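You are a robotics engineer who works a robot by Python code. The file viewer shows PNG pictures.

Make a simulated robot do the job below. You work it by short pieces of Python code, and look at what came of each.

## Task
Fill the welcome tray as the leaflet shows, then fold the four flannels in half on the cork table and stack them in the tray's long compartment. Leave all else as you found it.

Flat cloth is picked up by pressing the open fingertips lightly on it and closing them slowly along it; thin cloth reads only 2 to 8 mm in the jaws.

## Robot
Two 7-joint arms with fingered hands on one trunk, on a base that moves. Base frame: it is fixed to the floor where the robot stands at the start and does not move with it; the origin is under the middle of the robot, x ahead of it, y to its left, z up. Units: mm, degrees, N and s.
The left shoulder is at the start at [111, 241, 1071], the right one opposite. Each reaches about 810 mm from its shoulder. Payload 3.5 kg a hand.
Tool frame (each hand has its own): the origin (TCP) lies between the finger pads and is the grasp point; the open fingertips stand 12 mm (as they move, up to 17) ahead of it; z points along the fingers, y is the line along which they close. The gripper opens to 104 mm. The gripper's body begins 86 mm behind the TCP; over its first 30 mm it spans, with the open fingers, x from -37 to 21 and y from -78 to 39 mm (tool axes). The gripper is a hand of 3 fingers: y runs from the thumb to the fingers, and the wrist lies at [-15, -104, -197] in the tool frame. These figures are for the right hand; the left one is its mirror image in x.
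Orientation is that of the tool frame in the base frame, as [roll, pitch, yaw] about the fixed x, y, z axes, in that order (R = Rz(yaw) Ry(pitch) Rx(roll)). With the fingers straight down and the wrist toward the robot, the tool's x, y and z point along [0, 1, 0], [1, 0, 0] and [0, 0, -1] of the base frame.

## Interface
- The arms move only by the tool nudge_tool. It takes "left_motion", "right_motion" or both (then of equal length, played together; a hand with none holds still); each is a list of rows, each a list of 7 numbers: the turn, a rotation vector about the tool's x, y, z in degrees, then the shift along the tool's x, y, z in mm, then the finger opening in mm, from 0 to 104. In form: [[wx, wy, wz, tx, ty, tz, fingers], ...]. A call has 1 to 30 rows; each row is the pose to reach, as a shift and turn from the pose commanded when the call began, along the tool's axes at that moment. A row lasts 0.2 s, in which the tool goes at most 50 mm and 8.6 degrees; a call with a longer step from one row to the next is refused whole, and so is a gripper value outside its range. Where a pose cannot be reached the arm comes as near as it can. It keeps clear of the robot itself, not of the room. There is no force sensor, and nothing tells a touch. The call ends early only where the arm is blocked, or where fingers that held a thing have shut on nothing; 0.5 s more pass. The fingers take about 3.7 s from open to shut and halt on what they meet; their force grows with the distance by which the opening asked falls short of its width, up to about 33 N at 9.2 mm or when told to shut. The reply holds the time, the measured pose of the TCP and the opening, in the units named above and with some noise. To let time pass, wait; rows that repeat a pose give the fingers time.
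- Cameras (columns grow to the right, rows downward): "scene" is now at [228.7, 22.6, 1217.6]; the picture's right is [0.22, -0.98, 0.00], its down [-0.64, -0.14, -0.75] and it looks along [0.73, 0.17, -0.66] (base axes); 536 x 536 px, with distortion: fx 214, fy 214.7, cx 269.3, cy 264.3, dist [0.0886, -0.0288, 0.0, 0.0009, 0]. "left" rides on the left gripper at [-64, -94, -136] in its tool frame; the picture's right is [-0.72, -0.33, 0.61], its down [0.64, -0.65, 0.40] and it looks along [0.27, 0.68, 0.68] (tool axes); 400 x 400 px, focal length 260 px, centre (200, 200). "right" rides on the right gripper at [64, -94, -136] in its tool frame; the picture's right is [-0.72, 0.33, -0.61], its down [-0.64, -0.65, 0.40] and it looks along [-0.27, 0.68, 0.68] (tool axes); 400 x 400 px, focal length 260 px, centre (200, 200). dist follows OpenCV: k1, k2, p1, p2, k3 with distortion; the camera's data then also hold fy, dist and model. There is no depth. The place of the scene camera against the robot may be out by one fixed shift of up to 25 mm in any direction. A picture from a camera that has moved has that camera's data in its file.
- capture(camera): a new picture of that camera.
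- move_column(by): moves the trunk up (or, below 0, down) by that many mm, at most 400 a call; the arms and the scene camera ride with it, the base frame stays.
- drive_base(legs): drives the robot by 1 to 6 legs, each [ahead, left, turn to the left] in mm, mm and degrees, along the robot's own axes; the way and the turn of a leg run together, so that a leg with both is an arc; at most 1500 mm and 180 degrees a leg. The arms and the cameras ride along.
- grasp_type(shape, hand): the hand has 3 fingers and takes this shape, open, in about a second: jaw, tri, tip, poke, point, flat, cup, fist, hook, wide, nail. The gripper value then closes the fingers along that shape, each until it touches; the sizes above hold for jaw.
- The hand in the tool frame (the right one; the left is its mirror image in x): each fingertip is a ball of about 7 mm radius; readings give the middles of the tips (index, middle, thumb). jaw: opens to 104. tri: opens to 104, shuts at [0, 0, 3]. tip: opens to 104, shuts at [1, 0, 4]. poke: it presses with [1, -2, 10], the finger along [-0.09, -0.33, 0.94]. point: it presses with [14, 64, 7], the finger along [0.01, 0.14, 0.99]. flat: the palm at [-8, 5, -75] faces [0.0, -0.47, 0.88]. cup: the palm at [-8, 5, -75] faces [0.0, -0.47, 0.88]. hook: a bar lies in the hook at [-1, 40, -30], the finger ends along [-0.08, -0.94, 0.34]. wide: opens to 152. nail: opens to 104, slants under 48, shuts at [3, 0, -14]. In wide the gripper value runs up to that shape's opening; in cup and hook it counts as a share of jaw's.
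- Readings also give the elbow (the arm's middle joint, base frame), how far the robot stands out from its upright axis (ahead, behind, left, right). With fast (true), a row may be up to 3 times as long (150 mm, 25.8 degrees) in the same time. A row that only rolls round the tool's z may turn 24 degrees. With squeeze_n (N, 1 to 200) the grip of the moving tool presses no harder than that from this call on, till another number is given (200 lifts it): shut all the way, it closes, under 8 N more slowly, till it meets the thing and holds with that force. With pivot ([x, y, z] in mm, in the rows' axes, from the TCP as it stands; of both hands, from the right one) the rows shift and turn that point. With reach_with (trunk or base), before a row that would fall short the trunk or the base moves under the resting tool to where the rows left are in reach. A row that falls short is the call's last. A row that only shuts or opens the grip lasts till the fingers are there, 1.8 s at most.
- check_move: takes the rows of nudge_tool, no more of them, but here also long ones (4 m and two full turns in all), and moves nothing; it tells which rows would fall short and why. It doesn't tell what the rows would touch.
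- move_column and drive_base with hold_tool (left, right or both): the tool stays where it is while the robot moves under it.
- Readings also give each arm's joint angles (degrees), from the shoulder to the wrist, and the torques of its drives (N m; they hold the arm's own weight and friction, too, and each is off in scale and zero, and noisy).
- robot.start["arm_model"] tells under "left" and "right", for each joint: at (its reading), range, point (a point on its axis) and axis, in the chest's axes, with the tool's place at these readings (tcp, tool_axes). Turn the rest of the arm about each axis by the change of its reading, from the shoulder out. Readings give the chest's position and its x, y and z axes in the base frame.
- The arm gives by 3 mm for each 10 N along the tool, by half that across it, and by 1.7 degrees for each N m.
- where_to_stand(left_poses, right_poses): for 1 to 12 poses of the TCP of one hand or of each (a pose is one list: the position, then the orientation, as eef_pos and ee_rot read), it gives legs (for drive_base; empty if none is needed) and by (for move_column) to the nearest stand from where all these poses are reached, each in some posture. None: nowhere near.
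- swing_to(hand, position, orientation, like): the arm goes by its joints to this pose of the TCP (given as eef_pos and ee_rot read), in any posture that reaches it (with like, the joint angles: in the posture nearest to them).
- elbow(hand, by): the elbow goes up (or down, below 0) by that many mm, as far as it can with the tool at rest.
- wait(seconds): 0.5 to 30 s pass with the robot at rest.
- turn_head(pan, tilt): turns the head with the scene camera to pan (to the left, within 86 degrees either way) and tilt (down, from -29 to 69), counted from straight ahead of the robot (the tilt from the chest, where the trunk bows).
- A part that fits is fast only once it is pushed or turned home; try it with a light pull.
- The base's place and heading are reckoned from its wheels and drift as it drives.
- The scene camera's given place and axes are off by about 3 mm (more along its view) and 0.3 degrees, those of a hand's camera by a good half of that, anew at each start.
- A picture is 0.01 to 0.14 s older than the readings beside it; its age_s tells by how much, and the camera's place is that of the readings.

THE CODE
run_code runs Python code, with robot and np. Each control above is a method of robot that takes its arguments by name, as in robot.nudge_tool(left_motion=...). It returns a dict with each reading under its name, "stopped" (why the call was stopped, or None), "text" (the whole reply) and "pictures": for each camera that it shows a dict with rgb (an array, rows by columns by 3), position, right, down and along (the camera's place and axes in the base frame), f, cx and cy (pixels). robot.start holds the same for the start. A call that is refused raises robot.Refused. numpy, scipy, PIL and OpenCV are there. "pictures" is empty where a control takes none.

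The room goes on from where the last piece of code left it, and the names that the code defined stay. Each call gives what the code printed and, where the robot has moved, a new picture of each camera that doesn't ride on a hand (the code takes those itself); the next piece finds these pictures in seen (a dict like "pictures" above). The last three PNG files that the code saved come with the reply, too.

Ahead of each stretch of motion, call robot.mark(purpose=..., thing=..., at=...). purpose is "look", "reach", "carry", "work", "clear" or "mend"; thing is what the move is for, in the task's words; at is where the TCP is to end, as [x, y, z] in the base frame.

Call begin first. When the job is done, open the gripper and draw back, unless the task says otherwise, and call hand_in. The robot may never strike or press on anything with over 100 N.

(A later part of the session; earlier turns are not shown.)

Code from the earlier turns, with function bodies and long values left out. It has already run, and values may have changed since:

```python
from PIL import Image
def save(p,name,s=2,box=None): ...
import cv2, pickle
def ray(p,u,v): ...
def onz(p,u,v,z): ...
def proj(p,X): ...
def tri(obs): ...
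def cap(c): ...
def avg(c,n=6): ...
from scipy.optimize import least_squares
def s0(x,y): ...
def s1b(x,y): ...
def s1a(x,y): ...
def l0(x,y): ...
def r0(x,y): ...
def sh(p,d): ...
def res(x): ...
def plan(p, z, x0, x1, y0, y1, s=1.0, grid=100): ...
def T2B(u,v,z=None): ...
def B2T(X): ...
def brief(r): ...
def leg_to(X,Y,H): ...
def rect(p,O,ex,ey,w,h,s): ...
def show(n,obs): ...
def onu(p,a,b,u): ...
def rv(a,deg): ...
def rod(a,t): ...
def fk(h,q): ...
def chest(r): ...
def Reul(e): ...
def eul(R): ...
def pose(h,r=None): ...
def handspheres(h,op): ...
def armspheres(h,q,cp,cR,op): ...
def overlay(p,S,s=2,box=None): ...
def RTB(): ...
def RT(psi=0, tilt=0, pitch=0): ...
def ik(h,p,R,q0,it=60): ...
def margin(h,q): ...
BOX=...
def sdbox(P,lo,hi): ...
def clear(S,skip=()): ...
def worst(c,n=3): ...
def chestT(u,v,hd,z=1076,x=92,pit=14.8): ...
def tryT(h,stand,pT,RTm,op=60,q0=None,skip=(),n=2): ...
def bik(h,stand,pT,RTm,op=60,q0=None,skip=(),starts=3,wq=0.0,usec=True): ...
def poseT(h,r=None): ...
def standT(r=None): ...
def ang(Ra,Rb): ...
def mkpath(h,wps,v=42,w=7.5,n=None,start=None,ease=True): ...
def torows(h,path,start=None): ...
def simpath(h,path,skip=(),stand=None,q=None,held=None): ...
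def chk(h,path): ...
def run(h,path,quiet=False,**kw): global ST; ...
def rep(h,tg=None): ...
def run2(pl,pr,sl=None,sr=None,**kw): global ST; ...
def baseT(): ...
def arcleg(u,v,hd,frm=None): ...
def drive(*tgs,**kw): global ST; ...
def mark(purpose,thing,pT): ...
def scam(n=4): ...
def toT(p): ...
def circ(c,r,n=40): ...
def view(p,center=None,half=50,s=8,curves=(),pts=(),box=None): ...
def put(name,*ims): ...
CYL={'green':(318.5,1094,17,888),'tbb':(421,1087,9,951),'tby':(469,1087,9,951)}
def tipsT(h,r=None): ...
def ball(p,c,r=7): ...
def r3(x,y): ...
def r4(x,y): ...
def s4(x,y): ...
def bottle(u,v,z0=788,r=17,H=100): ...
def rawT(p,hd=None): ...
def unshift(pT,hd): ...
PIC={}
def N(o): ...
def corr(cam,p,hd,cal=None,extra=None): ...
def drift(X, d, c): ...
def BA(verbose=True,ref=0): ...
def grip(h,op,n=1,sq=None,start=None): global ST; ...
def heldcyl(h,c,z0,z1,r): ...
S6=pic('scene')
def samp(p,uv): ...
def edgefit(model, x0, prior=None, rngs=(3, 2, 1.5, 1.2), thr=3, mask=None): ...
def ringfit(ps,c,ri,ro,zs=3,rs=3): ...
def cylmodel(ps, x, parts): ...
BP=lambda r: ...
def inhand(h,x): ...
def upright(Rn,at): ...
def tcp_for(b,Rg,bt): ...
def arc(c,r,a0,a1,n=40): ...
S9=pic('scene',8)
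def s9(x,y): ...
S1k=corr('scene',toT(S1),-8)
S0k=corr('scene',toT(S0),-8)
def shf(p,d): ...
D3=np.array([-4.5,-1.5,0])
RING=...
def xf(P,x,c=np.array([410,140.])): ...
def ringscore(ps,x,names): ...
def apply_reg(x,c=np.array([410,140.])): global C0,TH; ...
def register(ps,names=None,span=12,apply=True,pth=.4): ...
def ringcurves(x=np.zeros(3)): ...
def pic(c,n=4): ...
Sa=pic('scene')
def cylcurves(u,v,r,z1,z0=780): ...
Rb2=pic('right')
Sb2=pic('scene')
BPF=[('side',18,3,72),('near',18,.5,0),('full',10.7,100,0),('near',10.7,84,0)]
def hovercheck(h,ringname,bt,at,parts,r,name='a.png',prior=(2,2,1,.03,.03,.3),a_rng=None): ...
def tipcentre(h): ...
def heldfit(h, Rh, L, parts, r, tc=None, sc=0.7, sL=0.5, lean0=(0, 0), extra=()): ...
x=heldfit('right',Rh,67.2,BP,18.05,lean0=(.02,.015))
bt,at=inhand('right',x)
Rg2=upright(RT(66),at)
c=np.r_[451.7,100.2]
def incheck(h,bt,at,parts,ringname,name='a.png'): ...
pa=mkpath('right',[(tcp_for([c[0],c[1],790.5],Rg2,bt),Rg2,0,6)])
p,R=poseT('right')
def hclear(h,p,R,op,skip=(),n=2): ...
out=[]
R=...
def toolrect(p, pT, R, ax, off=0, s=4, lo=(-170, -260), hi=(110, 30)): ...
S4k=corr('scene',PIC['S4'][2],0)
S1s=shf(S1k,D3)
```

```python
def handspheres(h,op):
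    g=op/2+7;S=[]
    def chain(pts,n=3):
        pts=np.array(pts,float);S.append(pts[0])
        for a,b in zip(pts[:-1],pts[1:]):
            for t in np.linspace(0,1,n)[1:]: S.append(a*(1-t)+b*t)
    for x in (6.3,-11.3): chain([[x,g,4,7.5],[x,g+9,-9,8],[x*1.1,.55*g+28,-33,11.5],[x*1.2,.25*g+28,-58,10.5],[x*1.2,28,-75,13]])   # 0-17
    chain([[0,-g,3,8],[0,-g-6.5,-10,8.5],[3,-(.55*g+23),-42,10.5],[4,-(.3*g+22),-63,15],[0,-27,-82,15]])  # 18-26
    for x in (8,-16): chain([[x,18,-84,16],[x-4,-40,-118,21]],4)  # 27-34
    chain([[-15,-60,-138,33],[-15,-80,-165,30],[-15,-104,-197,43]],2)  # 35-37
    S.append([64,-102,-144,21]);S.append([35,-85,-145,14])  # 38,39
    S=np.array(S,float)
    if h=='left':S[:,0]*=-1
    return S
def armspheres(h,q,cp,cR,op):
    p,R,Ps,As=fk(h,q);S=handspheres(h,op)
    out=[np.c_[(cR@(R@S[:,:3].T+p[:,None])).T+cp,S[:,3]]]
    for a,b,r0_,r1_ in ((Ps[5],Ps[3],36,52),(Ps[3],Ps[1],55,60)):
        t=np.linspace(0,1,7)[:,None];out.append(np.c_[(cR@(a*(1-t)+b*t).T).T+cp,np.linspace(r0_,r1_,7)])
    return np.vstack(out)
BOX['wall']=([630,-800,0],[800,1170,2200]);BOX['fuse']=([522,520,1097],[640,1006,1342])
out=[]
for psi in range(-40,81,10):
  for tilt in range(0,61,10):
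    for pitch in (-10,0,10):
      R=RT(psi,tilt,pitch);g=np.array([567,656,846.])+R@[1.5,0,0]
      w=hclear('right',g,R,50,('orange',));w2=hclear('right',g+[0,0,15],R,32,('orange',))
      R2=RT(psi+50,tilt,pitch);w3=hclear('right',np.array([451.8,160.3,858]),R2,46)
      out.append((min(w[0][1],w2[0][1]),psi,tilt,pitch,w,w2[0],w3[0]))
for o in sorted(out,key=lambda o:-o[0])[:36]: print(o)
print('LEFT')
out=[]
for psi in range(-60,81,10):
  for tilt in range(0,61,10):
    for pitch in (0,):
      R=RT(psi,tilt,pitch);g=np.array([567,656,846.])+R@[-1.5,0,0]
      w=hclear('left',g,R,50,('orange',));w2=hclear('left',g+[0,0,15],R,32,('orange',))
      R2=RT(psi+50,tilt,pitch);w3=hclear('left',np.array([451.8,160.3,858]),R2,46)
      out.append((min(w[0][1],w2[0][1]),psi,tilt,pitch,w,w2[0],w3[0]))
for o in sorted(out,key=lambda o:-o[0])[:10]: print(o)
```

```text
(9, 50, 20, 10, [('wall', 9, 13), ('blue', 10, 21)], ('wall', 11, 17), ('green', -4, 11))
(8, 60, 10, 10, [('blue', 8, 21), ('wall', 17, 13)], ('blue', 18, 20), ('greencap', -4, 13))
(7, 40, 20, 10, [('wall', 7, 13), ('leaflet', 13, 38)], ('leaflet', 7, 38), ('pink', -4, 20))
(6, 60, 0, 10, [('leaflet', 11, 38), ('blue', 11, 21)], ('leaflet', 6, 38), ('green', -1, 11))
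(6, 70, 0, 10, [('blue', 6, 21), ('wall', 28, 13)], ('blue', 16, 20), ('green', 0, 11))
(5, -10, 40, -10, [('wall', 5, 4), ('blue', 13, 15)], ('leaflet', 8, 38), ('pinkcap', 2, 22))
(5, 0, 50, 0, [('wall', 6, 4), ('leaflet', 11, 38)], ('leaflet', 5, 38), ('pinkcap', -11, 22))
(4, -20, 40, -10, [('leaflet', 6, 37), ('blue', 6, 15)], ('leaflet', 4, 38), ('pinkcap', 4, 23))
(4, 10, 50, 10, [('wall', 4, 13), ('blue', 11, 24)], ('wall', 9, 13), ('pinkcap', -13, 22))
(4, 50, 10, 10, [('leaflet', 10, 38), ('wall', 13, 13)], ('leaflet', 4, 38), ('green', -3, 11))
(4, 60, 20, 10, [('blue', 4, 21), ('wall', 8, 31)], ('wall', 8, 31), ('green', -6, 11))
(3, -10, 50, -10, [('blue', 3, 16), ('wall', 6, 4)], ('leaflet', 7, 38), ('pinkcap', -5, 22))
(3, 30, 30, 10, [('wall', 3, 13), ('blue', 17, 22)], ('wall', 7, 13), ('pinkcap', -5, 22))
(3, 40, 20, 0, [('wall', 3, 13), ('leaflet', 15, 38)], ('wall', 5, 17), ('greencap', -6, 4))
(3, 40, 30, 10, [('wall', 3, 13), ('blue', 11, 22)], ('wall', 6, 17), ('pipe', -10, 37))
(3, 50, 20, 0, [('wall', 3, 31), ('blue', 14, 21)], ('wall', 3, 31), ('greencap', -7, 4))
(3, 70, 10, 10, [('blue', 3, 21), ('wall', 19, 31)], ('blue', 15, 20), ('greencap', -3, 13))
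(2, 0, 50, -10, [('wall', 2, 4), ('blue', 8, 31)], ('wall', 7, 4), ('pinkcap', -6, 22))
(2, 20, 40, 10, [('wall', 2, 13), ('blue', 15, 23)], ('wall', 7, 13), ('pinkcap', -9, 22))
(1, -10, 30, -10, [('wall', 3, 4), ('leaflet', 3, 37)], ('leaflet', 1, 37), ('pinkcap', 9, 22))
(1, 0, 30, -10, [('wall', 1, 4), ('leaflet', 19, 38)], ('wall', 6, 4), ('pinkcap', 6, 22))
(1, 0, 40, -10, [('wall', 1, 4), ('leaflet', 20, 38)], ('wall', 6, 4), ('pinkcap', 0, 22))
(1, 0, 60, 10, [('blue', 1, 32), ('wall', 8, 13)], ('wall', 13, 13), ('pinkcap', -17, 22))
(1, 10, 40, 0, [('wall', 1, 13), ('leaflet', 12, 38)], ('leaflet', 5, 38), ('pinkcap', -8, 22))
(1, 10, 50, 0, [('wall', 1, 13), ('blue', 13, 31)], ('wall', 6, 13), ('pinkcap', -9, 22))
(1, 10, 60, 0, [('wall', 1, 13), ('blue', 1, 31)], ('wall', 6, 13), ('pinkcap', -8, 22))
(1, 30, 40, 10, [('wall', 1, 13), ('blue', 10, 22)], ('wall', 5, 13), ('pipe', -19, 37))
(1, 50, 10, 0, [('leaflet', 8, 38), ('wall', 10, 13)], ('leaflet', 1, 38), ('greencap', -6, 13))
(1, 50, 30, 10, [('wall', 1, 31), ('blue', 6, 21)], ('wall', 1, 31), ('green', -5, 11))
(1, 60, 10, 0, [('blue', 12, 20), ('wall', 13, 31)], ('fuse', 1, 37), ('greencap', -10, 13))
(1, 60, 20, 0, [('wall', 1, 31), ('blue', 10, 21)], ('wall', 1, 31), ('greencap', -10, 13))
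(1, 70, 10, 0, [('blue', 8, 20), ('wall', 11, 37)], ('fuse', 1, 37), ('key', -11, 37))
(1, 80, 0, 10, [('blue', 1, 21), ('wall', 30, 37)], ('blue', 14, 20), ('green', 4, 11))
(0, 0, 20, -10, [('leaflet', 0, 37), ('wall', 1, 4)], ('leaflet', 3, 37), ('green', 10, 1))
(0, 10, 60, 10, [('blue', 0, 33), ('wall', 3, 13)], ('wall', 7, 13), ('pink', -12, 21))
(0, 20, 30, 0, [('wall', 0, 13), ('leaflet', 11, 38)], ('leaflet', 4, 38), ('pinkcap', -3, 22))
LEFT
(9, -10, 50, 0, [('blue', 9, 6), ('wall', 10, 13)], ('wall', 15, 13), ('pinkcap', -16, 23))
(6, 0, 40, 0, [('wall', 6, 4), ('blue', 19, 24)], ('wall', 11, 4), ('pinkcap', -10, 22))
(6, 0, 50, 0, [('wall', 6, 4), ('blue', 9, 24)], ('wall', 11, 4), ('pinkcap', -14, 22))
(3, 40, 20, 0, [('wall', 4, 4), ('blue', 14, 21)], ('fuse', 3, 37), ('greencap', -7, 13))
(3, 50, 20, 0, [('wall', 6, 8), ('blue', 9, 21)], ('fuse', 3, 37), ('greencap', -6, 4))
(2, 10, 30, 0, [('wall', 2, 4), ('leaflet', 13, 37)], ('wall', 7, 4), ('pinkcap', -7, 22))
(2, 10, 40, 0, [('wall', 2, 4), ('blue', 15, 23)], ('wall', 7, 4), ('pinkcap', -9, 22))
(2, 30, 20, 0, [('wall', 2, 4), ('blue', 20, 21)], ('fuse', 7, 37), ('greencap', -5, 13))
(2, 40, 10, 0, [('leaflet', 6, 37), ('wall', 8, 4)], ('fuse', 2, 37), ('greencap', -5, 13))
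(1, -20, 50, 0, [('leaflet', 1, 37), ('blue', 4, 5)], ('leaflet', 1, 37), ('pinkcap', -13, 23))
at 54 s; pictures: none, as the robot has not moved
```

```python
from scipy.optimize import minimize
def allclear(S,skip=()):
    return np.array([v[0] for v in clear(S,skip).values()])
def near_only(names):
    return tuple(n for n in list(BOX)+list(CYL)+['leaflet'] if n not in names)
def optpath(h,W0,free,ops,skip,held=None,target=16,ns=5,wsm=1.,wreg=.3):
    # W: rows [u,v,z,psi,tilt,pitch]; free: indices that may move
    W0=np.array(W0,float);HS=[handspheres(h,o) for o in ops]
    sc=np.array([1,1,1,2.5,2.5,2.5])
    def f(x):
        W=W0.copy();W[free]+=x.reshape(-1,6)/sc;o=[]
        for i in range(len(W)-1):
            for t in np.arange(1,ns+1)/ns:
                w=W[i]*(1-t)+W[i+1]*t;R=RT(*w[3:]);S=HS[i]*(1-t)+HS[i+1]*t
                if held is not None:S=np.vstack([S,held])
                S[:,:3]=S[:,:3]@R.T+w[:3];o.append(np.maximum(0,target-allclear(S,skip))**1.5)
        o.append((np.diff(W,2,axis=0)*sc).ravel()*.12*wsm);o.append(x*.1*wreg)
        return np.concatenate(o)
    so=least_squares(f,np.zeros(6*len(free)),max_nfev=25,diff_step=None,x_scale=10)
    W=W0.copy();W[free]+=so.x.reshape(-1,6)/sc
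    for i in range(len(W)-1):
        ws=[]
        for t in np.arange(1,9)/8:
            w=W[i]*(1-t)+W[i+1]*t;R=RT(*w[3:]);S=HS[i]*(1-t)+HS[i+1]*t
            if held is not None:S=np.vstack([S,held])
            S[:,:3]=S[:,:3]@R.T+w[:3];ws.append(worst(clear(S,skip),2))
        print(W[i+1],min(ws,key=lambda a:a[0][1]))
    return W
CYL['orange']=(567,656,18,860);CYL['orangecap']=(567,656,11,881)
G=[567,656,846,57,10,9];G[:3]=np.array(G[:3])+RT(*G[3:])@[1.5,0,0]
sk=near_only(['wall','fuse','leaflet','blue','orange','orangecap','traylong','key','fusehandle'])
import time;t0=time.time()
Win=optpath('right',[[490,500,925,55,10,25],[535,600,905,57,10,28],[563,650,890,57,10,26],[566,655,866,57,10,15],G],[1,2,3],[54,54,54,54,50],sk)
print(time.time()-t0)
for st in [(-240,460,42),(-240,500,35),(-240,450,50)]:
    s=chestT(*st);print(st,bik('right',s,G[:3],RT(*G[3:]),50,skip=('orange','orangecap'),starts=1),bik('right',s,[452,160,858],RT(0,10,9),46,starts=1),bik('right',s,[452,160,885],RT(85),36,starts=1),sep='\n   ')
```

```text
[534.5 598.1 905.6  56.9  10.   27.8] [('blue', 24, 18), ('orangecap', 36, 9)]
[560.9 648.5 894.8  56.9  10.2  25.2] [('blue', 16, 18), ('orangecap', 22, 9)]
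[558.9 653.  898.6  55.8  12.1  17.8] [('fuse', 15, 37), ('orangecap', 20, 9)]
[565.7 656.8 846.3  57.   10.    9. ] [('orange', 5, 18), ('blue', 10, 21)]
1.3729939460754395
(-240, 460, 42)
   (array([ 80.,  39., -35.,  45.,  76., -61., -24.]), 0.0, 43, [('blue', 10, 21), ('wall', 16, 13)])
   (array([-20.,  42.,  75., 104.,  60., -75.,   8.]), 0.0, 40, [('trayblock', 31, 18), ('pinkcap', 32, 14)])
   (array([ -24.,   77.,   65.,   53.,  104., -103.,  -85.]), 0.0, 12, [('greencap', 7, 2), ('pinkcap', 9, 20)])
(-240, 500, 35)
   (array([ 85.,  31., -38.,  37.,  78., -62., -31.]), 0.0, 35, [('blue', 10, 21), ('wall', 16, 13)])
   (array([-16.,  49.,  66.,  99.,  62., -72.,   7.]), 0.0, 43, [('trayblock', 31, 18), ('pinkcap', 32, 14)])
   (array([-15.,  93.,  25.,  41., 132., -94., -97.]), 0.1, 21, [('greencap', 7, 2), ('pinkcap', 9, 20)])
(-240, 450, 50)
   (array([ 68.,  51., -25.,  56.,  76., -63., -20.]), 0.0, 52, [('blue', 10, 21), ('wall', 16, 13)])
   (array([-24.,  36.,  87., 103.,  61., -77.,   2.]), 0.0, 38, [('trayblock', 31, 18), ('pinkcap', 32, 14)])
   (array([ -37.,   69.,   87.,   50.,   96., -108.,  -88.]), 0.0, 7, [('greencap', 7, 2), ('pinkcap', 9, 20)])
at 54 s; pictures: none, as the robot has not moved
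```

```python
mark('reach','orange bottle',G[:3])
drive((-240,470,40),hold_tool='right')
ST=robot.turn_head(pan=-32,tilt=35)
Ra=pic('right');Sa=pic('scene')
xs=register([Sa],['orange','tblue','tyellow','blue','yellow','white'],apply=False,span=16);xr=register([Ra],['orange','pink','tblue','tyellow','blue','yellow'],apply=False,span=16)
put('a.png',view(Ra,box=(0,0,400,400),s=2.5,curves=ringcurves(xr)))
```

```text
t 56.4 stopped None baseT [-238.7  467.7   40.7] L [-354.6 1073.9  948.8] R [451.4 103.3 917.4]
  edgefit n [49, 34, 16, 39, 46, 36, 32, 48, 43, 50, 23, 23] med px 0.36
reg (np.float32(74.34698), np.int64(2), np.int64(4)) [1.38 4.13 0.23]
  edgefit n [37, 50, 21, 35, 26, 50, 23, 39, 47, 32, 27, 24] med px 0.24
reg (np.float32(122.60237), np.int64(2), np.int64(4)) [2.09 3.66 0.34]
box (0, 0, 400, 400) s 2.5
at 58 s; pictures: scene, a.png
```

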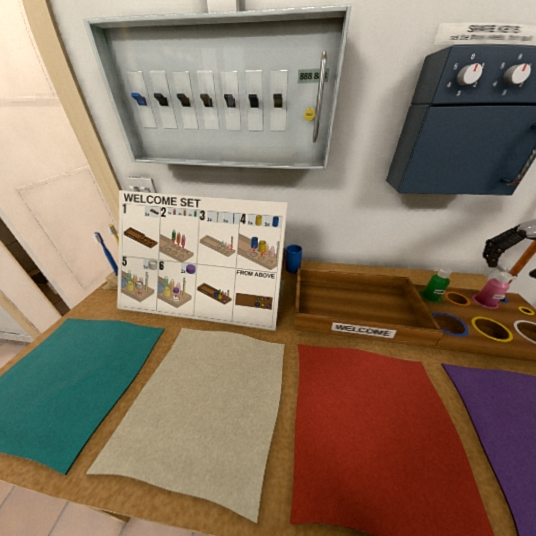

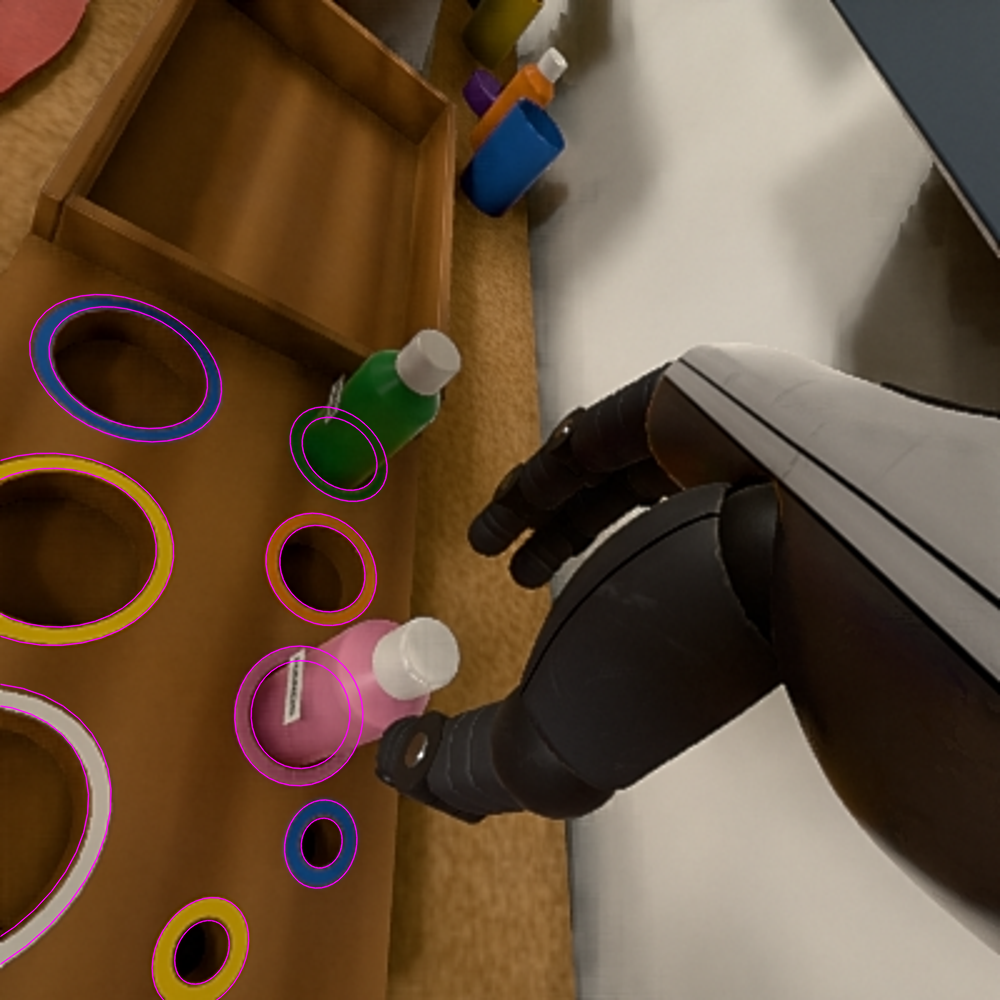

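```python
xr=register([Ra],['green','orange','pink','tblue','tyellow'],span=6)
Ra=pic('right')
for n in ('blue','yellow','white','tyellow'):
    g=RING[n];xx=edgefit(lambda x:[(Ra,circ(np.r_[x[:2],811],r,60)) for r in x[2:]],np.r_[g[:2],g[3:]+([.6,0] if n!='tyellow' else 0)],[3,3,2,2],rngs=(2,1.5,1));print(n,xx);RING[n]=np.r_[xx[:2],811,xx[2:]]
pa=mkpath('right',[([405,170,935],RT(55,2,5),54),([410,350,940],RT(48,8,18),54),([480,500,925],RT(55,10,26),54),([534,596,907],RT(57,10,28),54,30)])
simpath('right',pa);chk('right',pa)
```

```text
edgefit n [28, 37, 37, 50, 22, 35, 27, 50, 23, 39] med px 0.17
reg (np.float32(87.378685), np.int64(2), np.int64(4)) [1.98 3.63 0.41]
  edgefit n [60, 60] med px 0.09
blue [362.1 220.7  27.8  33.2]
  edgefit n [42, 40] med px 0.14
yellow [361.8 140.8  27.7  32.9]
  edgefit n [24, 24] med px 0.10
white [360.9  56.7  31.2  36. ]
  edgefit n [60, 48] med px 0.13
tyellow [430.9  28.3   8.   13.4]
 sim right rows 16 ikerr 0.1 margin 26 q [ 88.  70. -76.  80. 120. -27. -29.] [('blue', 25, (15, 18)), ('pinkcap', 28, (0, 18)), ('key', 30, (13, 37)), ('greencap', 37, (2, 9))]
 check: every row is in reach | right fingertips at the last pose, as now bent (base frame): [[960.0, 699.0, 920.0], [977.0, 694.0, 918.0], [941.0, 642.0, 888.0]]
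at 58 s; pictures: scene
```

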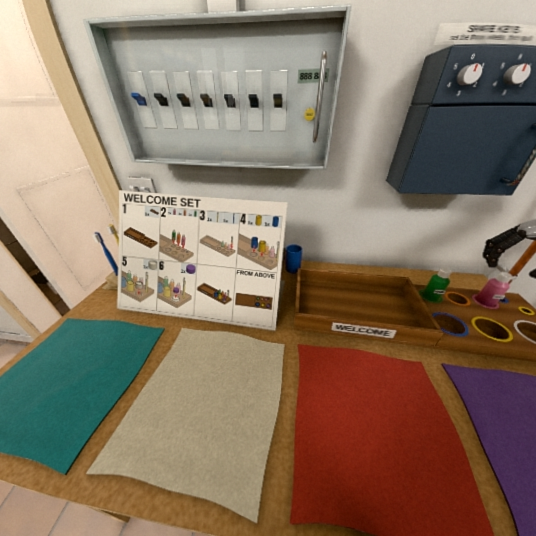

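```python
run('right',pa)
Rd=pic('right');Sd=pic('scene')
cv_=bottle(567,656,780,18)+cylcurves(563,577.5,26,860)+cylcurves(561,729,23,800)+cylcurves(565,855,26,860)
def gam(im,g=.65): return (255*(im/255.)**g).astype(np.uint8)
put('a.png',gam(view(Rd,box=(0,0,400,400),s=3,curves=cv_)))
```

```text
t 61.1 right stopped None T [534.4 595.7 906.6] open 52.2 q [89.5, 70.2, -77.3, 79.3, 120.9, -27.5, -30.0] chest [-170.3  527.  1075.9] ('err', array([ 0.4, -0.3, -0.4]), np.float64(0.28))
box (0, 0, 400, 400) s 3
at 61 s; pictures: scene, a.png
```

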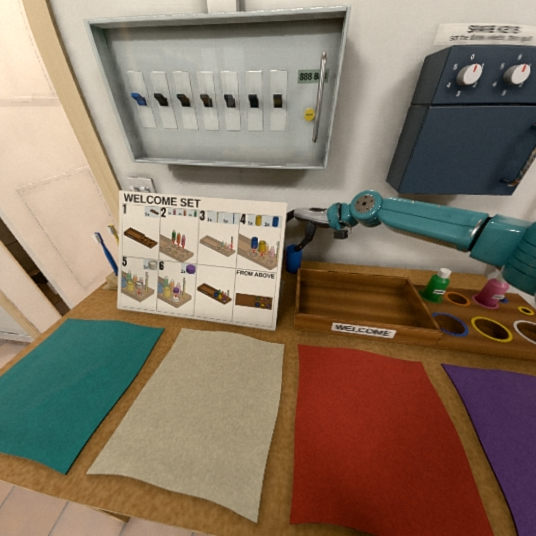

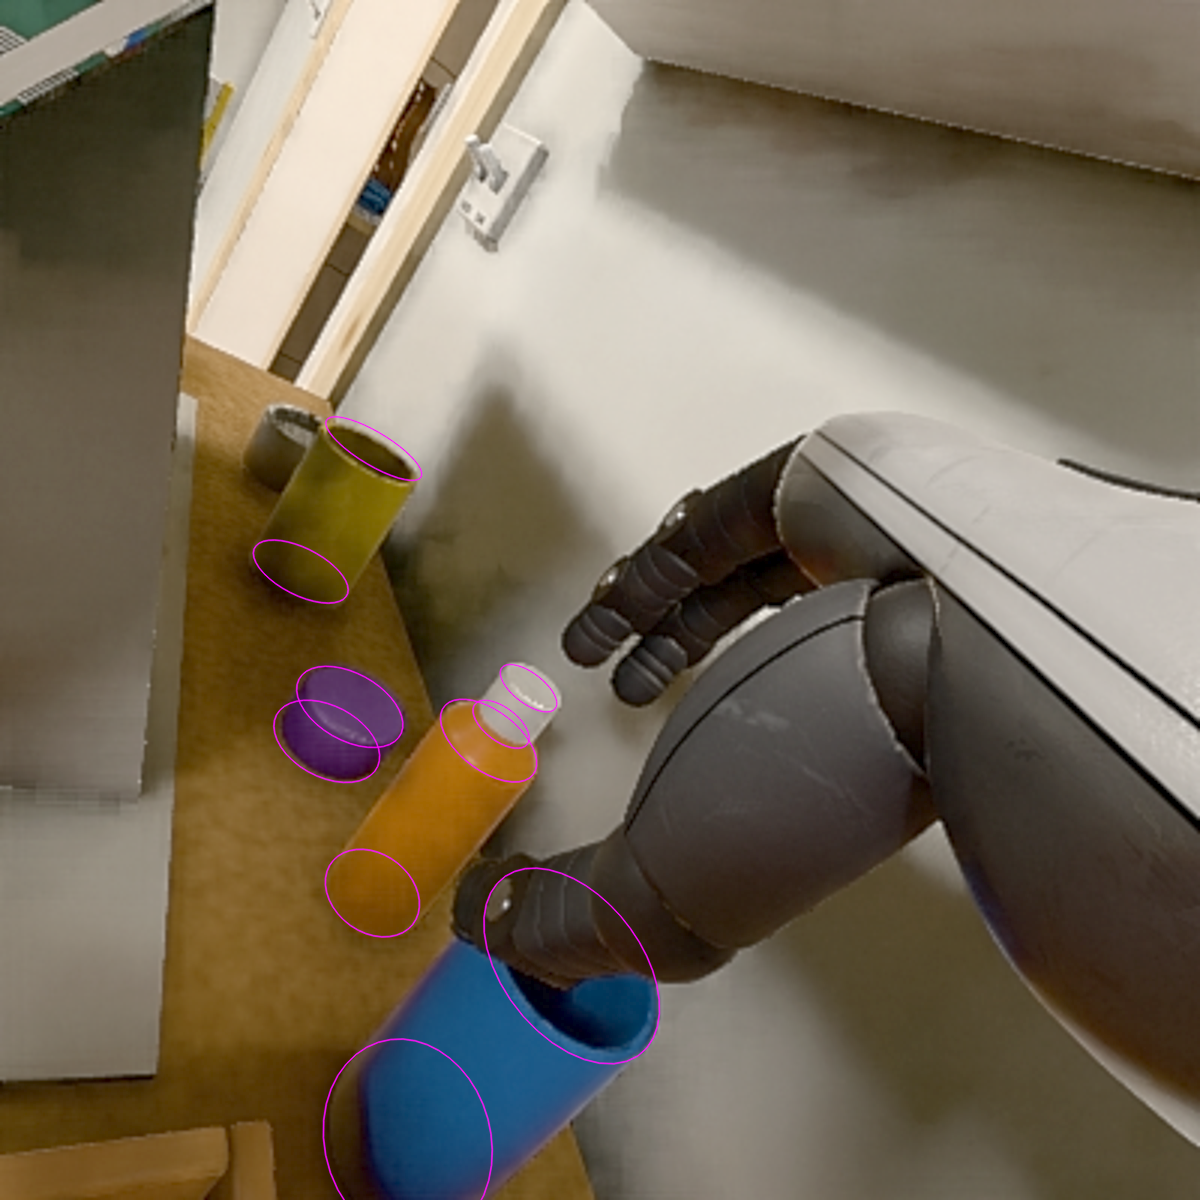

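```python
xo=edgefit(lambda x:cylmodel([Rd,Rb2],np.r_[x,0,0],BPF),np.r_[567,656,780],[10,10,3],rngs=(2,1.5,1));print('orange',xo)
xo1=edgefit(lambda x:cylmodel([Rd],np.r_[x,780,0,0],BPF),np.r_[567,656],[10,10],rngs=(2,1.5,1));print('orange',xo1)
xs_=edgefit(lambda x:cylmodel([Rd,Rb2],np.r_[x[:2],780,0,0],[('far',x[2]-1,x[3],0),('near',x[2]-1,0.5,0),('side',x[2],4,x[3]-4)]),np.r_[561,729,22,20],[10,10,3,5],rngs=(2,1.5,1));print('soap',xs_)
xy=edgefit(lambda x:cylmodel([Rd],np.r_[x[:2],780,0,0],[('full',26,80,0),('near',26,0.5,0),('side',26,4,76)]),np.r_[563,853],[10,10],rngs=(2,1.5,1));print('yellow',xy)
print('dish top',onz(Rd,300/3,425/3,812),onz(Rd,300/3,425/3,820),'bottom',onz(Rd,280/3,465/3,780))
print('strut foot near',onz(Rd,141/3,797/3,784),'plate corners',onz(Rd,157/3,1076/3,784),onz(Rd,197/3,398/3,784))
def onv(p,a,b,v): o,d=ray(p,a,b);return o+d*(v-o[1])/d[1]
vs=onz(Rd,141/3,797/3,784)[1]
print('strut near edge',[onv(Rd,a/3,b/3,vs) for a,b in ((141,797),(185,360),(213,3))])
print('leaflet edge',[onv(Rd,a/3,b/3,604) for a,b in ((0,108),(190,0),(0,70),(100,0))])
print('fuse back bottom',[(lambda o,d:o+d*(631-o[0])/d[0])(*ray(Rd,a/3,b/3)) for a,b in ((645,57),(1200,180))],'switch',[(lambda o,d:o+d*(631-o[0])/d[0])(*ray(Rd,a/3,b/3)) for a,b in ((548,152),(497,243),(505,122))])
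print('tray corner',onz(Rd,270/3,1122/3,835))
put('a.png',gam(view(Rd,box=(60,120,150,210),s=8)),gam(view(Rd,box=(80,210,200,320),s=7,curves=[c for _,c in cylmodel([Rd],np.r_[xo1,780,0,0],BPF)]+cylcurves(*xs_[:3],780+xs_[3]))))
```

```text
edgefit n [25, 21, 24, 46, 4, 25, 25, 23, 43, 9] med px 0.20
orange [565.3 652.9 783.2]
  edgefit n [25, 23, 24, 11, 0] med px 0.22
orange [567.2 654.9]
  edgefit n [25, 25, 25, 25, 25, 24, 25, 25] med px 0.18
soap [561.3 727.5  21.7  23.7]
  edgefit n [32, 10, 16, 25] med px 0.37
yellow [561.8 847.7]
dish top [562.5 971.1 812. ] [556.1 949.6 820. ] bottom [564.8 975.1 780. ]
strut foot near [489.6 683.1 784. ] plate corners [495.4 597.1 784. ] [ 513.2 1015.4  784. ]
strut near edge [array([489.6, 683.1, 784. ]), array([449.3, 683.1, 922.1]), array([429. , 683.1, 986.9])]
leaflet edge [array([412.7, 604. , 967.2]), array([423.8, 604. , 987.1]), array([411.8, 604. , 970.6]), array([417.1, 604. , 981.9])]
fuse back bottom [array([ 631. ,  975.7, 1098. ]), array([ 631. ,  639.3, 1099.1])] switch [array([ 631. , 1026.9, 1030.3]), array([ 631. , 1022.4,  966.8]), array([ 631. , 1125.3, 1034.3])]
tray corner [496.7 560.6 835. ]
box (60, 120, 150, 210) s 8
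box (80, 210, 200, 320) s 7
at 61 s; pictures: a.png
```

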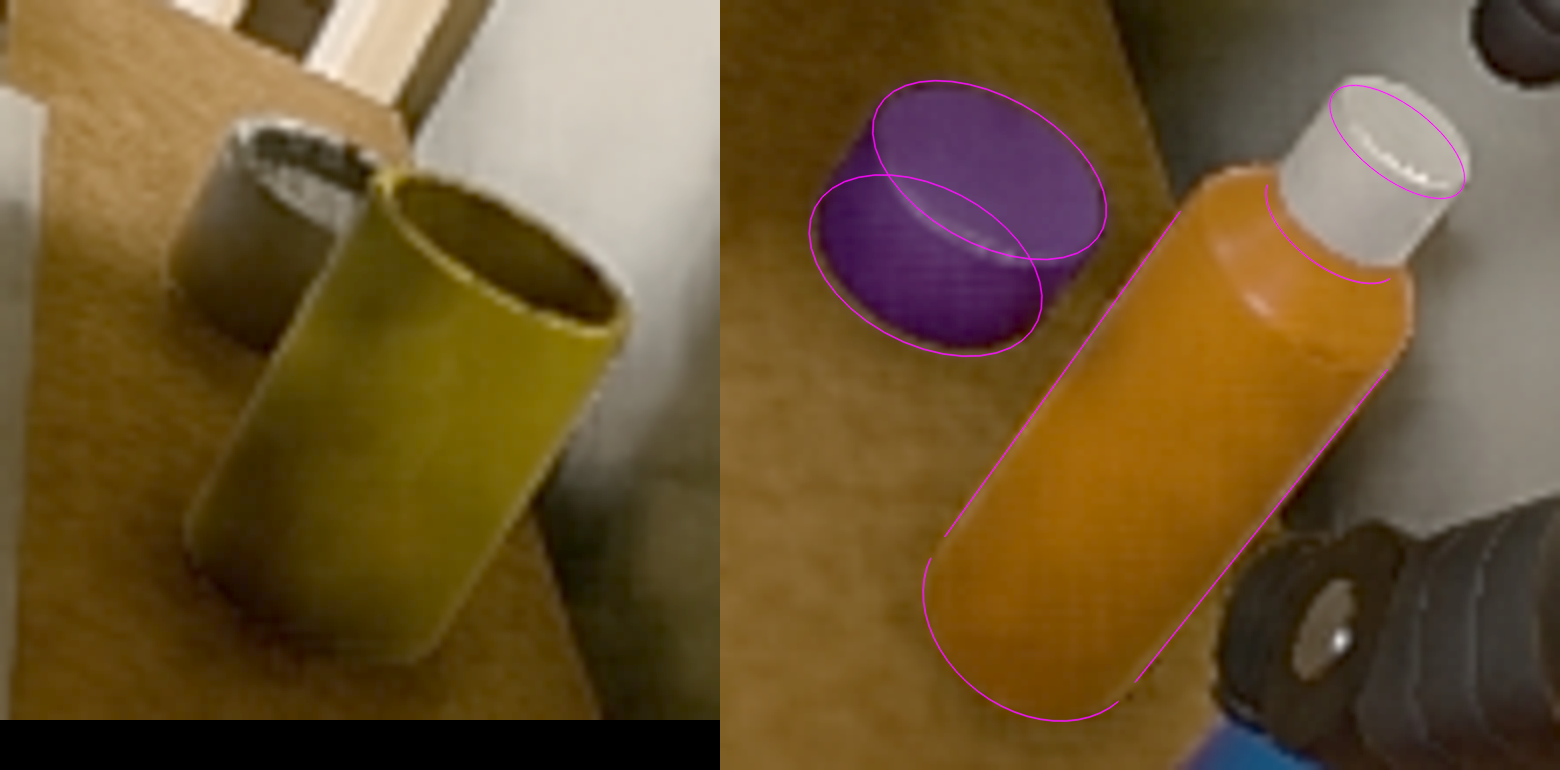

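```python
SA=np.array([490,0,784.]);SD=np.array([-61,0,203.]);SL=np.linalg.norm(SD);SD/=SL;SN=np.array([SD[2],0,-SD[0]])
_clear=clear
def clear(S,skip=()):
    out=_clear(S,skip)
    if 'strut' not in skip:
        P=S[:,:3];Q=np.c_[(P-SA)@SD,P[:,1],(P-SA)@SN];d=sdbox(Q,[0,680,-5],[SL,945,2])-S[:,3];out['strut']=(d.min(),int(d.argmin()))
    return out
def near_only(names): return tuple(n for n in list(BOX)+list(CYL)+['leaflet','strut'] if n not in names)
BOX['switch']=([600,1020,962],[640,1128,1038]);BOX['plate']=([310,597,780],[500,1025,784])
CYL.update({'orange':(566,653.5,18,861),'orangecap':(566,653.5,11,883),'soap':(561.3,727.5,22,804),'yellow':(562,848,26.5,861),'dish':(562,970,30,815),'blue':(562.5,577,26.5,862)})
G=[566,653.5,847,57,10,9];G[:3]=np.array(G[:3])+RT(*G[3:])@[1.5,0,0]
def wp(w,op,v=None): return (np.array(w[:3],float),RT(*w[3:6]),op)+((v,) if v else ())
pa=mkpath('right',[wp([558,643,897,57,10,24],54,25),wp([563,652,876,57,10,14],52,14),wp(G,50,12)],w=4)
simpath('right',pa,skip=('orange',));simpath('right',pa);chk('right',pa)
```

```text
sim right rows 9 ikerr 0.1 margin 41 q [ 90.  43. -65.  43.  99. -52. -25.] [('blue', 8, (8, 21)), ('orangecap', 12, (4, 0)), ('wall', 17, (8, 13)), ('fuse', 22, (5, 37))]
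 sim right rows 9 ikerr 0.1 margin 41 q [ 90.  43. -65.  43.  99. -52. -25.] [('orange', 5, (8, 18)), ('blue', 8, (8, 21)), ('orangecap', 12, (4, 0)), ('wall', 17, (8, 13))]
 check: every row is in reach | right fingertips at the last pose, as now bent (base frame): [[982.0, 764.0, 851.0], [999.0, 758.0, 848.0], [960.0, 700.0, 840.0]]
at 61 s; pictures: scene
```

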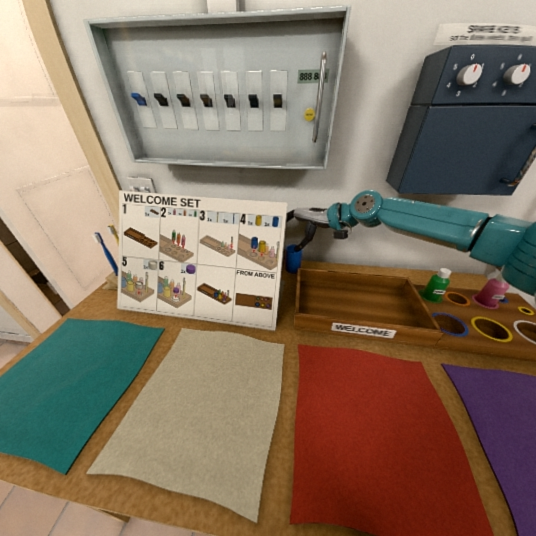

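```python
run('right',pa)
Re=pic('right')
xo1=edgefit(lambda x:cylmodel([Re],np.r_[x,780.5,0,0],BP(18)),np.r_[566,653.5],[10,10],rngs=(4,2,1.5,1),mask=14);print('orange',xo1,'in tool',poseT('right')[1].T@(np.r_[xo1,843]-poseT('right')[0]))
put('a.png',gam(view(Re,box=(0,0,400,400),s=3,curves=[c for _,c in cylmodel([Re],np.r_[xo1,780.5,0,0],BP(18))]+cylcurves(562.5,577,26,860)+cylcurves(561.3,727.5,21.7,803.7)+cylcurves(562,848,26,860))))
```

```text
t 63.2 right stopped None T [564.6 654.6 847.6] open 51.8 q [95.9, 44.2, -81.9, 44.1, 112.4, -46.9, -26.8] chest [-170.3  527.  1075.8] ('err', array([-0.2,  0.3,  0.3]), np.float64(0.24))
  edgefit n [23, 0, 20, 0] med px 0.16
orange [566.8 654.3] in tool [-2.8  0.3  4.3]
box (0, 0, 400, 400) s 3
at 63 s; pictures: scene, a.png
```

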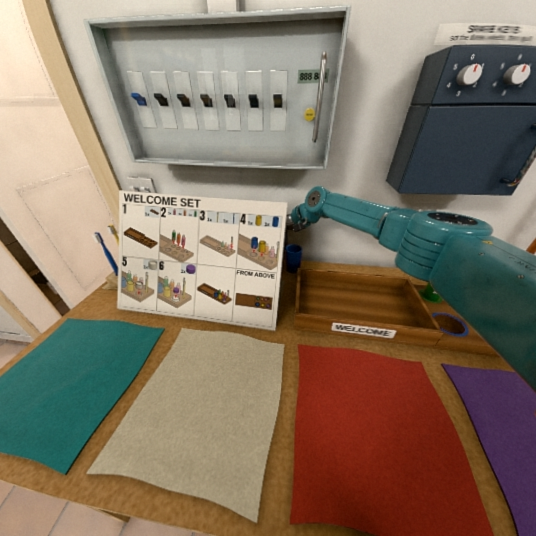

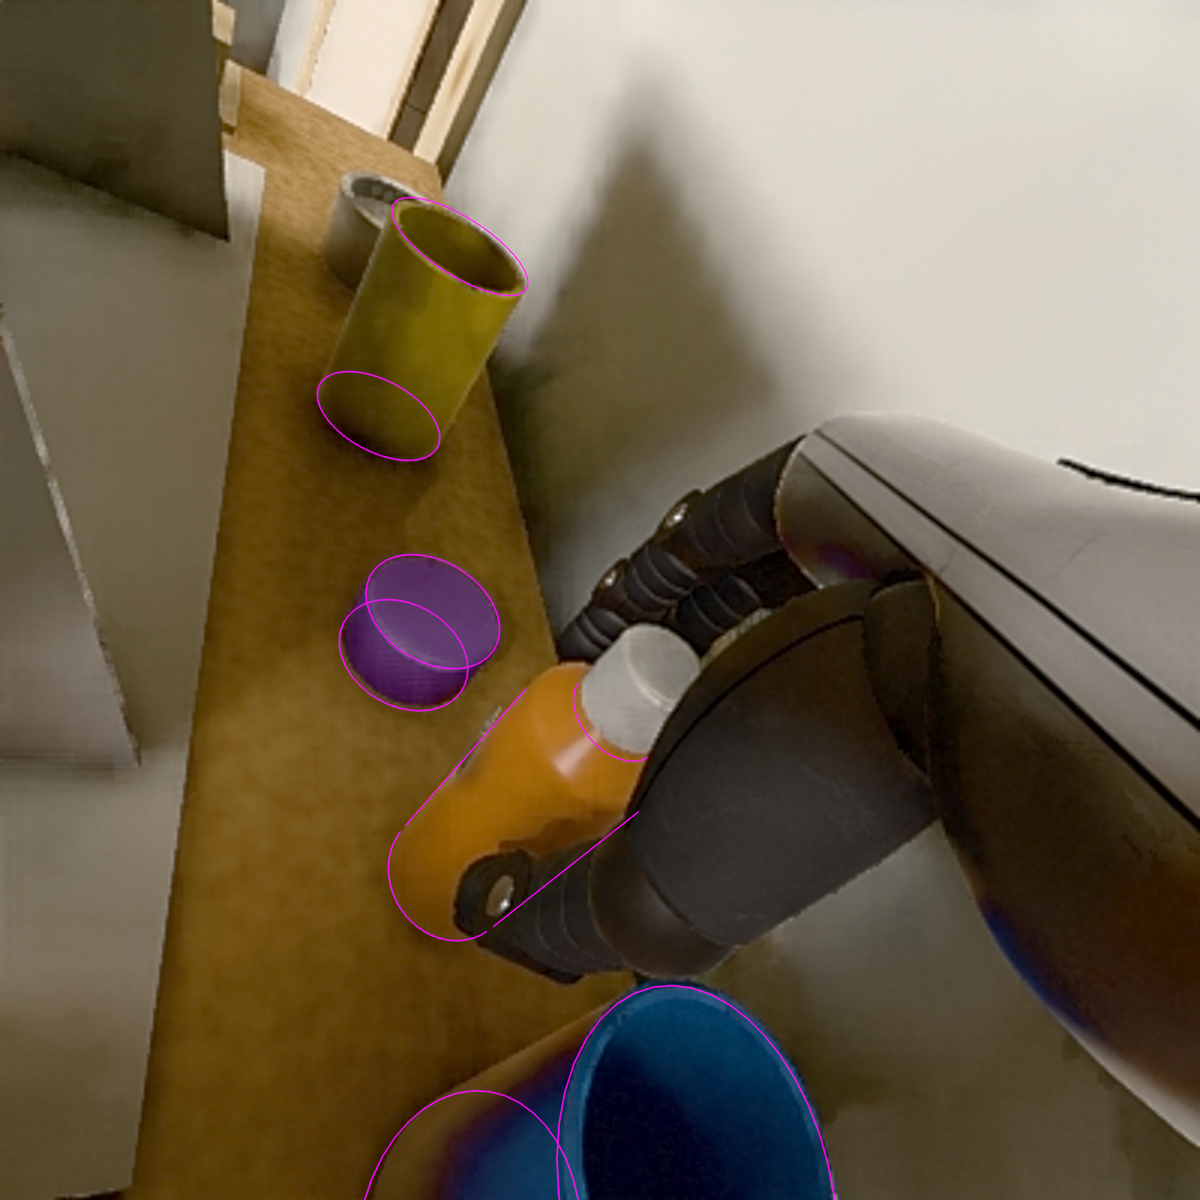

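```python
grip('right',0,1,15)
for k in ('orange','orangecap'): del CYL[k]
p,R=poseT('right')
def heldcyl(h,c,z0,z1,r):
    p,R=poseT(h);zs=np.linspace(z0+r*.35,z1-r*.7,6);return np.c_[(np.c_[np.full(6,c[0]),np.full(6,c[1]),zs]-p)@R,np.full(6,r)]
HELD=heldcyl('right',(566.5,654),780,880,18)
bt=R.T@(np.array([566.5,654,780.3])-p);at=R.T@[0,0,1.]
sk=near_only(['wall','fuse','leaflet','blue','traylong','key','fusehandle','strut'])
Wout=optpath('right',[[*(p+[0,0,8]),57,10,9],[545,640,868,57,10,9],[515,610,905,55,10,9],[480,560,930,52,10,9],[430,470,935,40,10,9]],[1,2,3],[32]*5,sk,held=HELD,target=18,wreg=.5)
Rf=pic('right');put('a.png',gam(view(Rf,box=(100,170,300,370),s=4,curves=[c for _,c in cylmodel([Rf],np.r_[xo1,780.5,0,0],BP(18))])))
```

```text
t 64.8 right stopped None T [564.8 654.1 847.9] open 30.8 q [96.0, 44.3, -82.0, 44.2, 112.3, -46.9, -26.7] chest [-170.4  526.9 1075.9] 
 tips [[6.3, 20.1, 3.3], [-10.4, 21.1, 3.6], [0.1, -23.2, 3.5]]
[527.2 634.9 892.3  52.8  10.5  13.4] [('blue', 17, 20), ('leaflet', 19, 38)]
[495.  596.8 924.3  49.2  10.8  14. ] [('blue', 19, 41), ('leaflet', 36, 29)]
[463.1 539.8 938.5  45.1  10.6  12.1] [('traylong', 17, 40), ('leaflet', 35, 27)]
[430. 470. 935.  40.  10.   9.] [('traylong', 19, 40), ('key', 95, 33)]
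box (100, 170, 300, 370) s 4
at 65 s; pictures: scene, a.png
```

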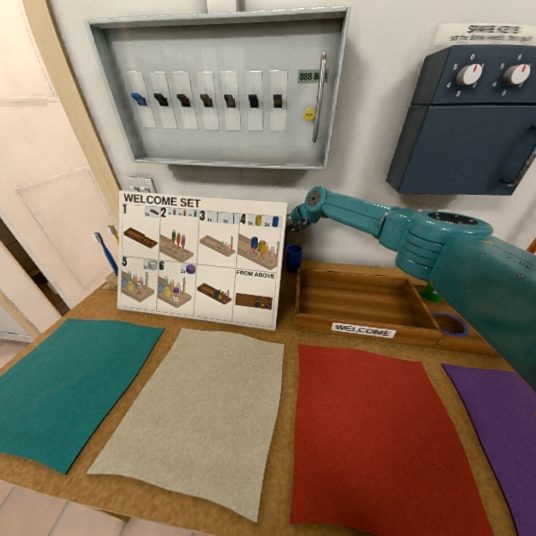

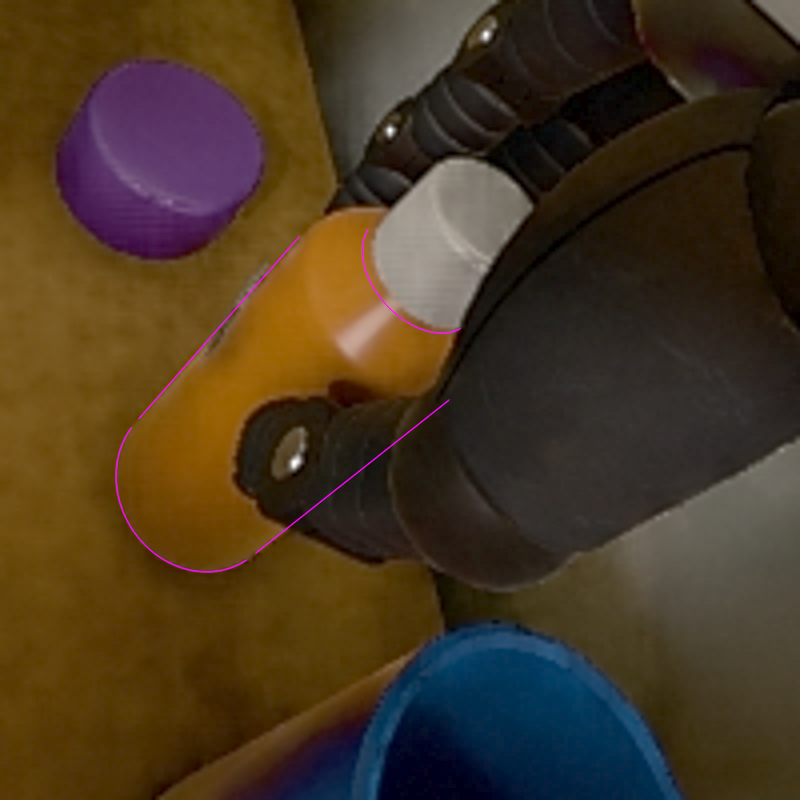

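```python
for psi in (10,20,30,40,50):
    R2=RT(psi,10,9);g=tcp_for([451.8,160.3,792],R2,bt);print(psi,hclear('right',g,R2,32),hclear('right',g,R2,46))
Rg2=upright(RT(22,10,9),at);c=RING['orange']
pa=mkpath('right',[(p+[-2,0,10],R,0,10),wp(Wout[1],0,22),wp(Wout[2],0,28),wp(Wout[3],0,35),wp([410,400,932,35,10,9],0),wp([380,240,915,25,10,9],0),wp([392,172,908,22,10,9],0,35),(tcp_for([c[0]-15,c[1],832],Rg2,bt),Rg2,0,25),(tcp_for([c[0],c[1],826],Rg2,bt),Rg2,0,12)])
simpath('right',[(a,b,31) for a,b,c_ in pa],held=HELD,skip=('table',));chk('right',pa)
```

```text
10 [('green', 27, 0), ('greencap', 34, 0)] [('green', 29, 0), ('trayblock', 33, 18)]
20 [('green', 23, 0), ('greencap', 30, 0)] [('green', 23, 0), ('greencap', 30, 0)]
30 [('green', 19, 0), ('pink', 25, 20)] [('green', 18, 0), ('greencap', 25, 0)]
40 [('green', 15, 1), ('pink', 19, 21)] [('green', 13, 0), ('pink', 19, 20)]
50 [('green', 12, 1), ('pink', 14, 21)] [('green', 8, 1), ('pink', 12, 20)]
 sim right rows 22 ikerr 0.1 margin 13 q [115. 123. -93.  90. 108. -53. -19.] [('traylong', 3, (14, 54)), ('trayblock', 3, (21, 54)), ('blue', 15, (0, 21)), ('fuse', 16, (2, 37))]
 check: every row is in reach | right fingertips at the last pose, as now bent (base frame): [[953.0, 243.0, 894.0], [962.0, 229.0, 890.0], [919.0, 216.0, 886.0]]
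at 65 s; pictures: scene
```

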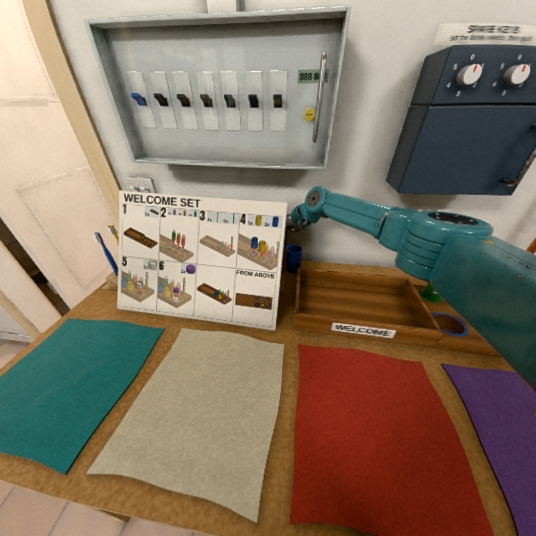

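```python
Rg2=upright(RT(35,10,9),at)
pa=mkpath('right',[(p+[-2,0,10],R,0,10),wp(Wout[1],0,22),wp(Wout[2],0,28),wp(Wout[3],0,35),wp([410,400,936,40,10,9],0),wp([380,240,926,35,10,9],0),wp([392,172,912,35,10,9],0,35),(tcp_for([c[0]-15,c[1],833],Rg2,bt),Rg2,0,25),(tcp_for([c[0],c[1],826],Rg2,bt),Rg2,0,12)])
simpath('right',[(a,b,31) for a,b,c_ in pa],held=HELD,skip=('table',));chk('right',pa)
mark('carry','orange bottle',[451,160,859])
run('right',pa)
x,xr,Rh,Sh=hovercheck('right','orange',bt,at,BP,18.05,prior=(2,2,.5,.05,.05,.2))
print(bt)
```

```text
sim right rows 22 ikerr 0.1 margin 17 q [122. 119. -96.  80. 115. -65. -37.] [('trayblock', 3, (21, 54)), ('traylong', 13, (14, 54)), ('blue', 15, (0, 21)), ('fuse', 16, (2, 37))]
 check: every row is in reach | right fingertips at the last pose, as now bent (base frame): [[949.0, 245.0, 894.0], [961.0, 234.0, 890.0], [921.0, 212.0, 886.0]]
t 69.7 right stopped None T [449.4 161.3 892.3] open 29.2 q [124.1, 119.1, -96.1, 79.9, 113.6, -66.0, -36.6] chest [-169.9  527.1 1074.8] ('err', array([-0.9,  0.2, -1.3]), np.float64(0.31))
  edgefit n [23, 3, 9, 22, 19, 19, 2, 24] med px 0.16
held [449.9 162.2 826.5   0.   -0.   18. ] lean [ 1.1 -1.8] in tool [-10.9  -9.7  64.2]
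  edgefit n [39, 40] med px 0.13
ring [451.8 160.3] map [451.8 160.3]
box (86, 212, 226, 352) s 6.5
box (433, 254, 497, 318) s 10
[-12.9 -10.   65.6]
at 70 s; pictures: scene, a.png
```

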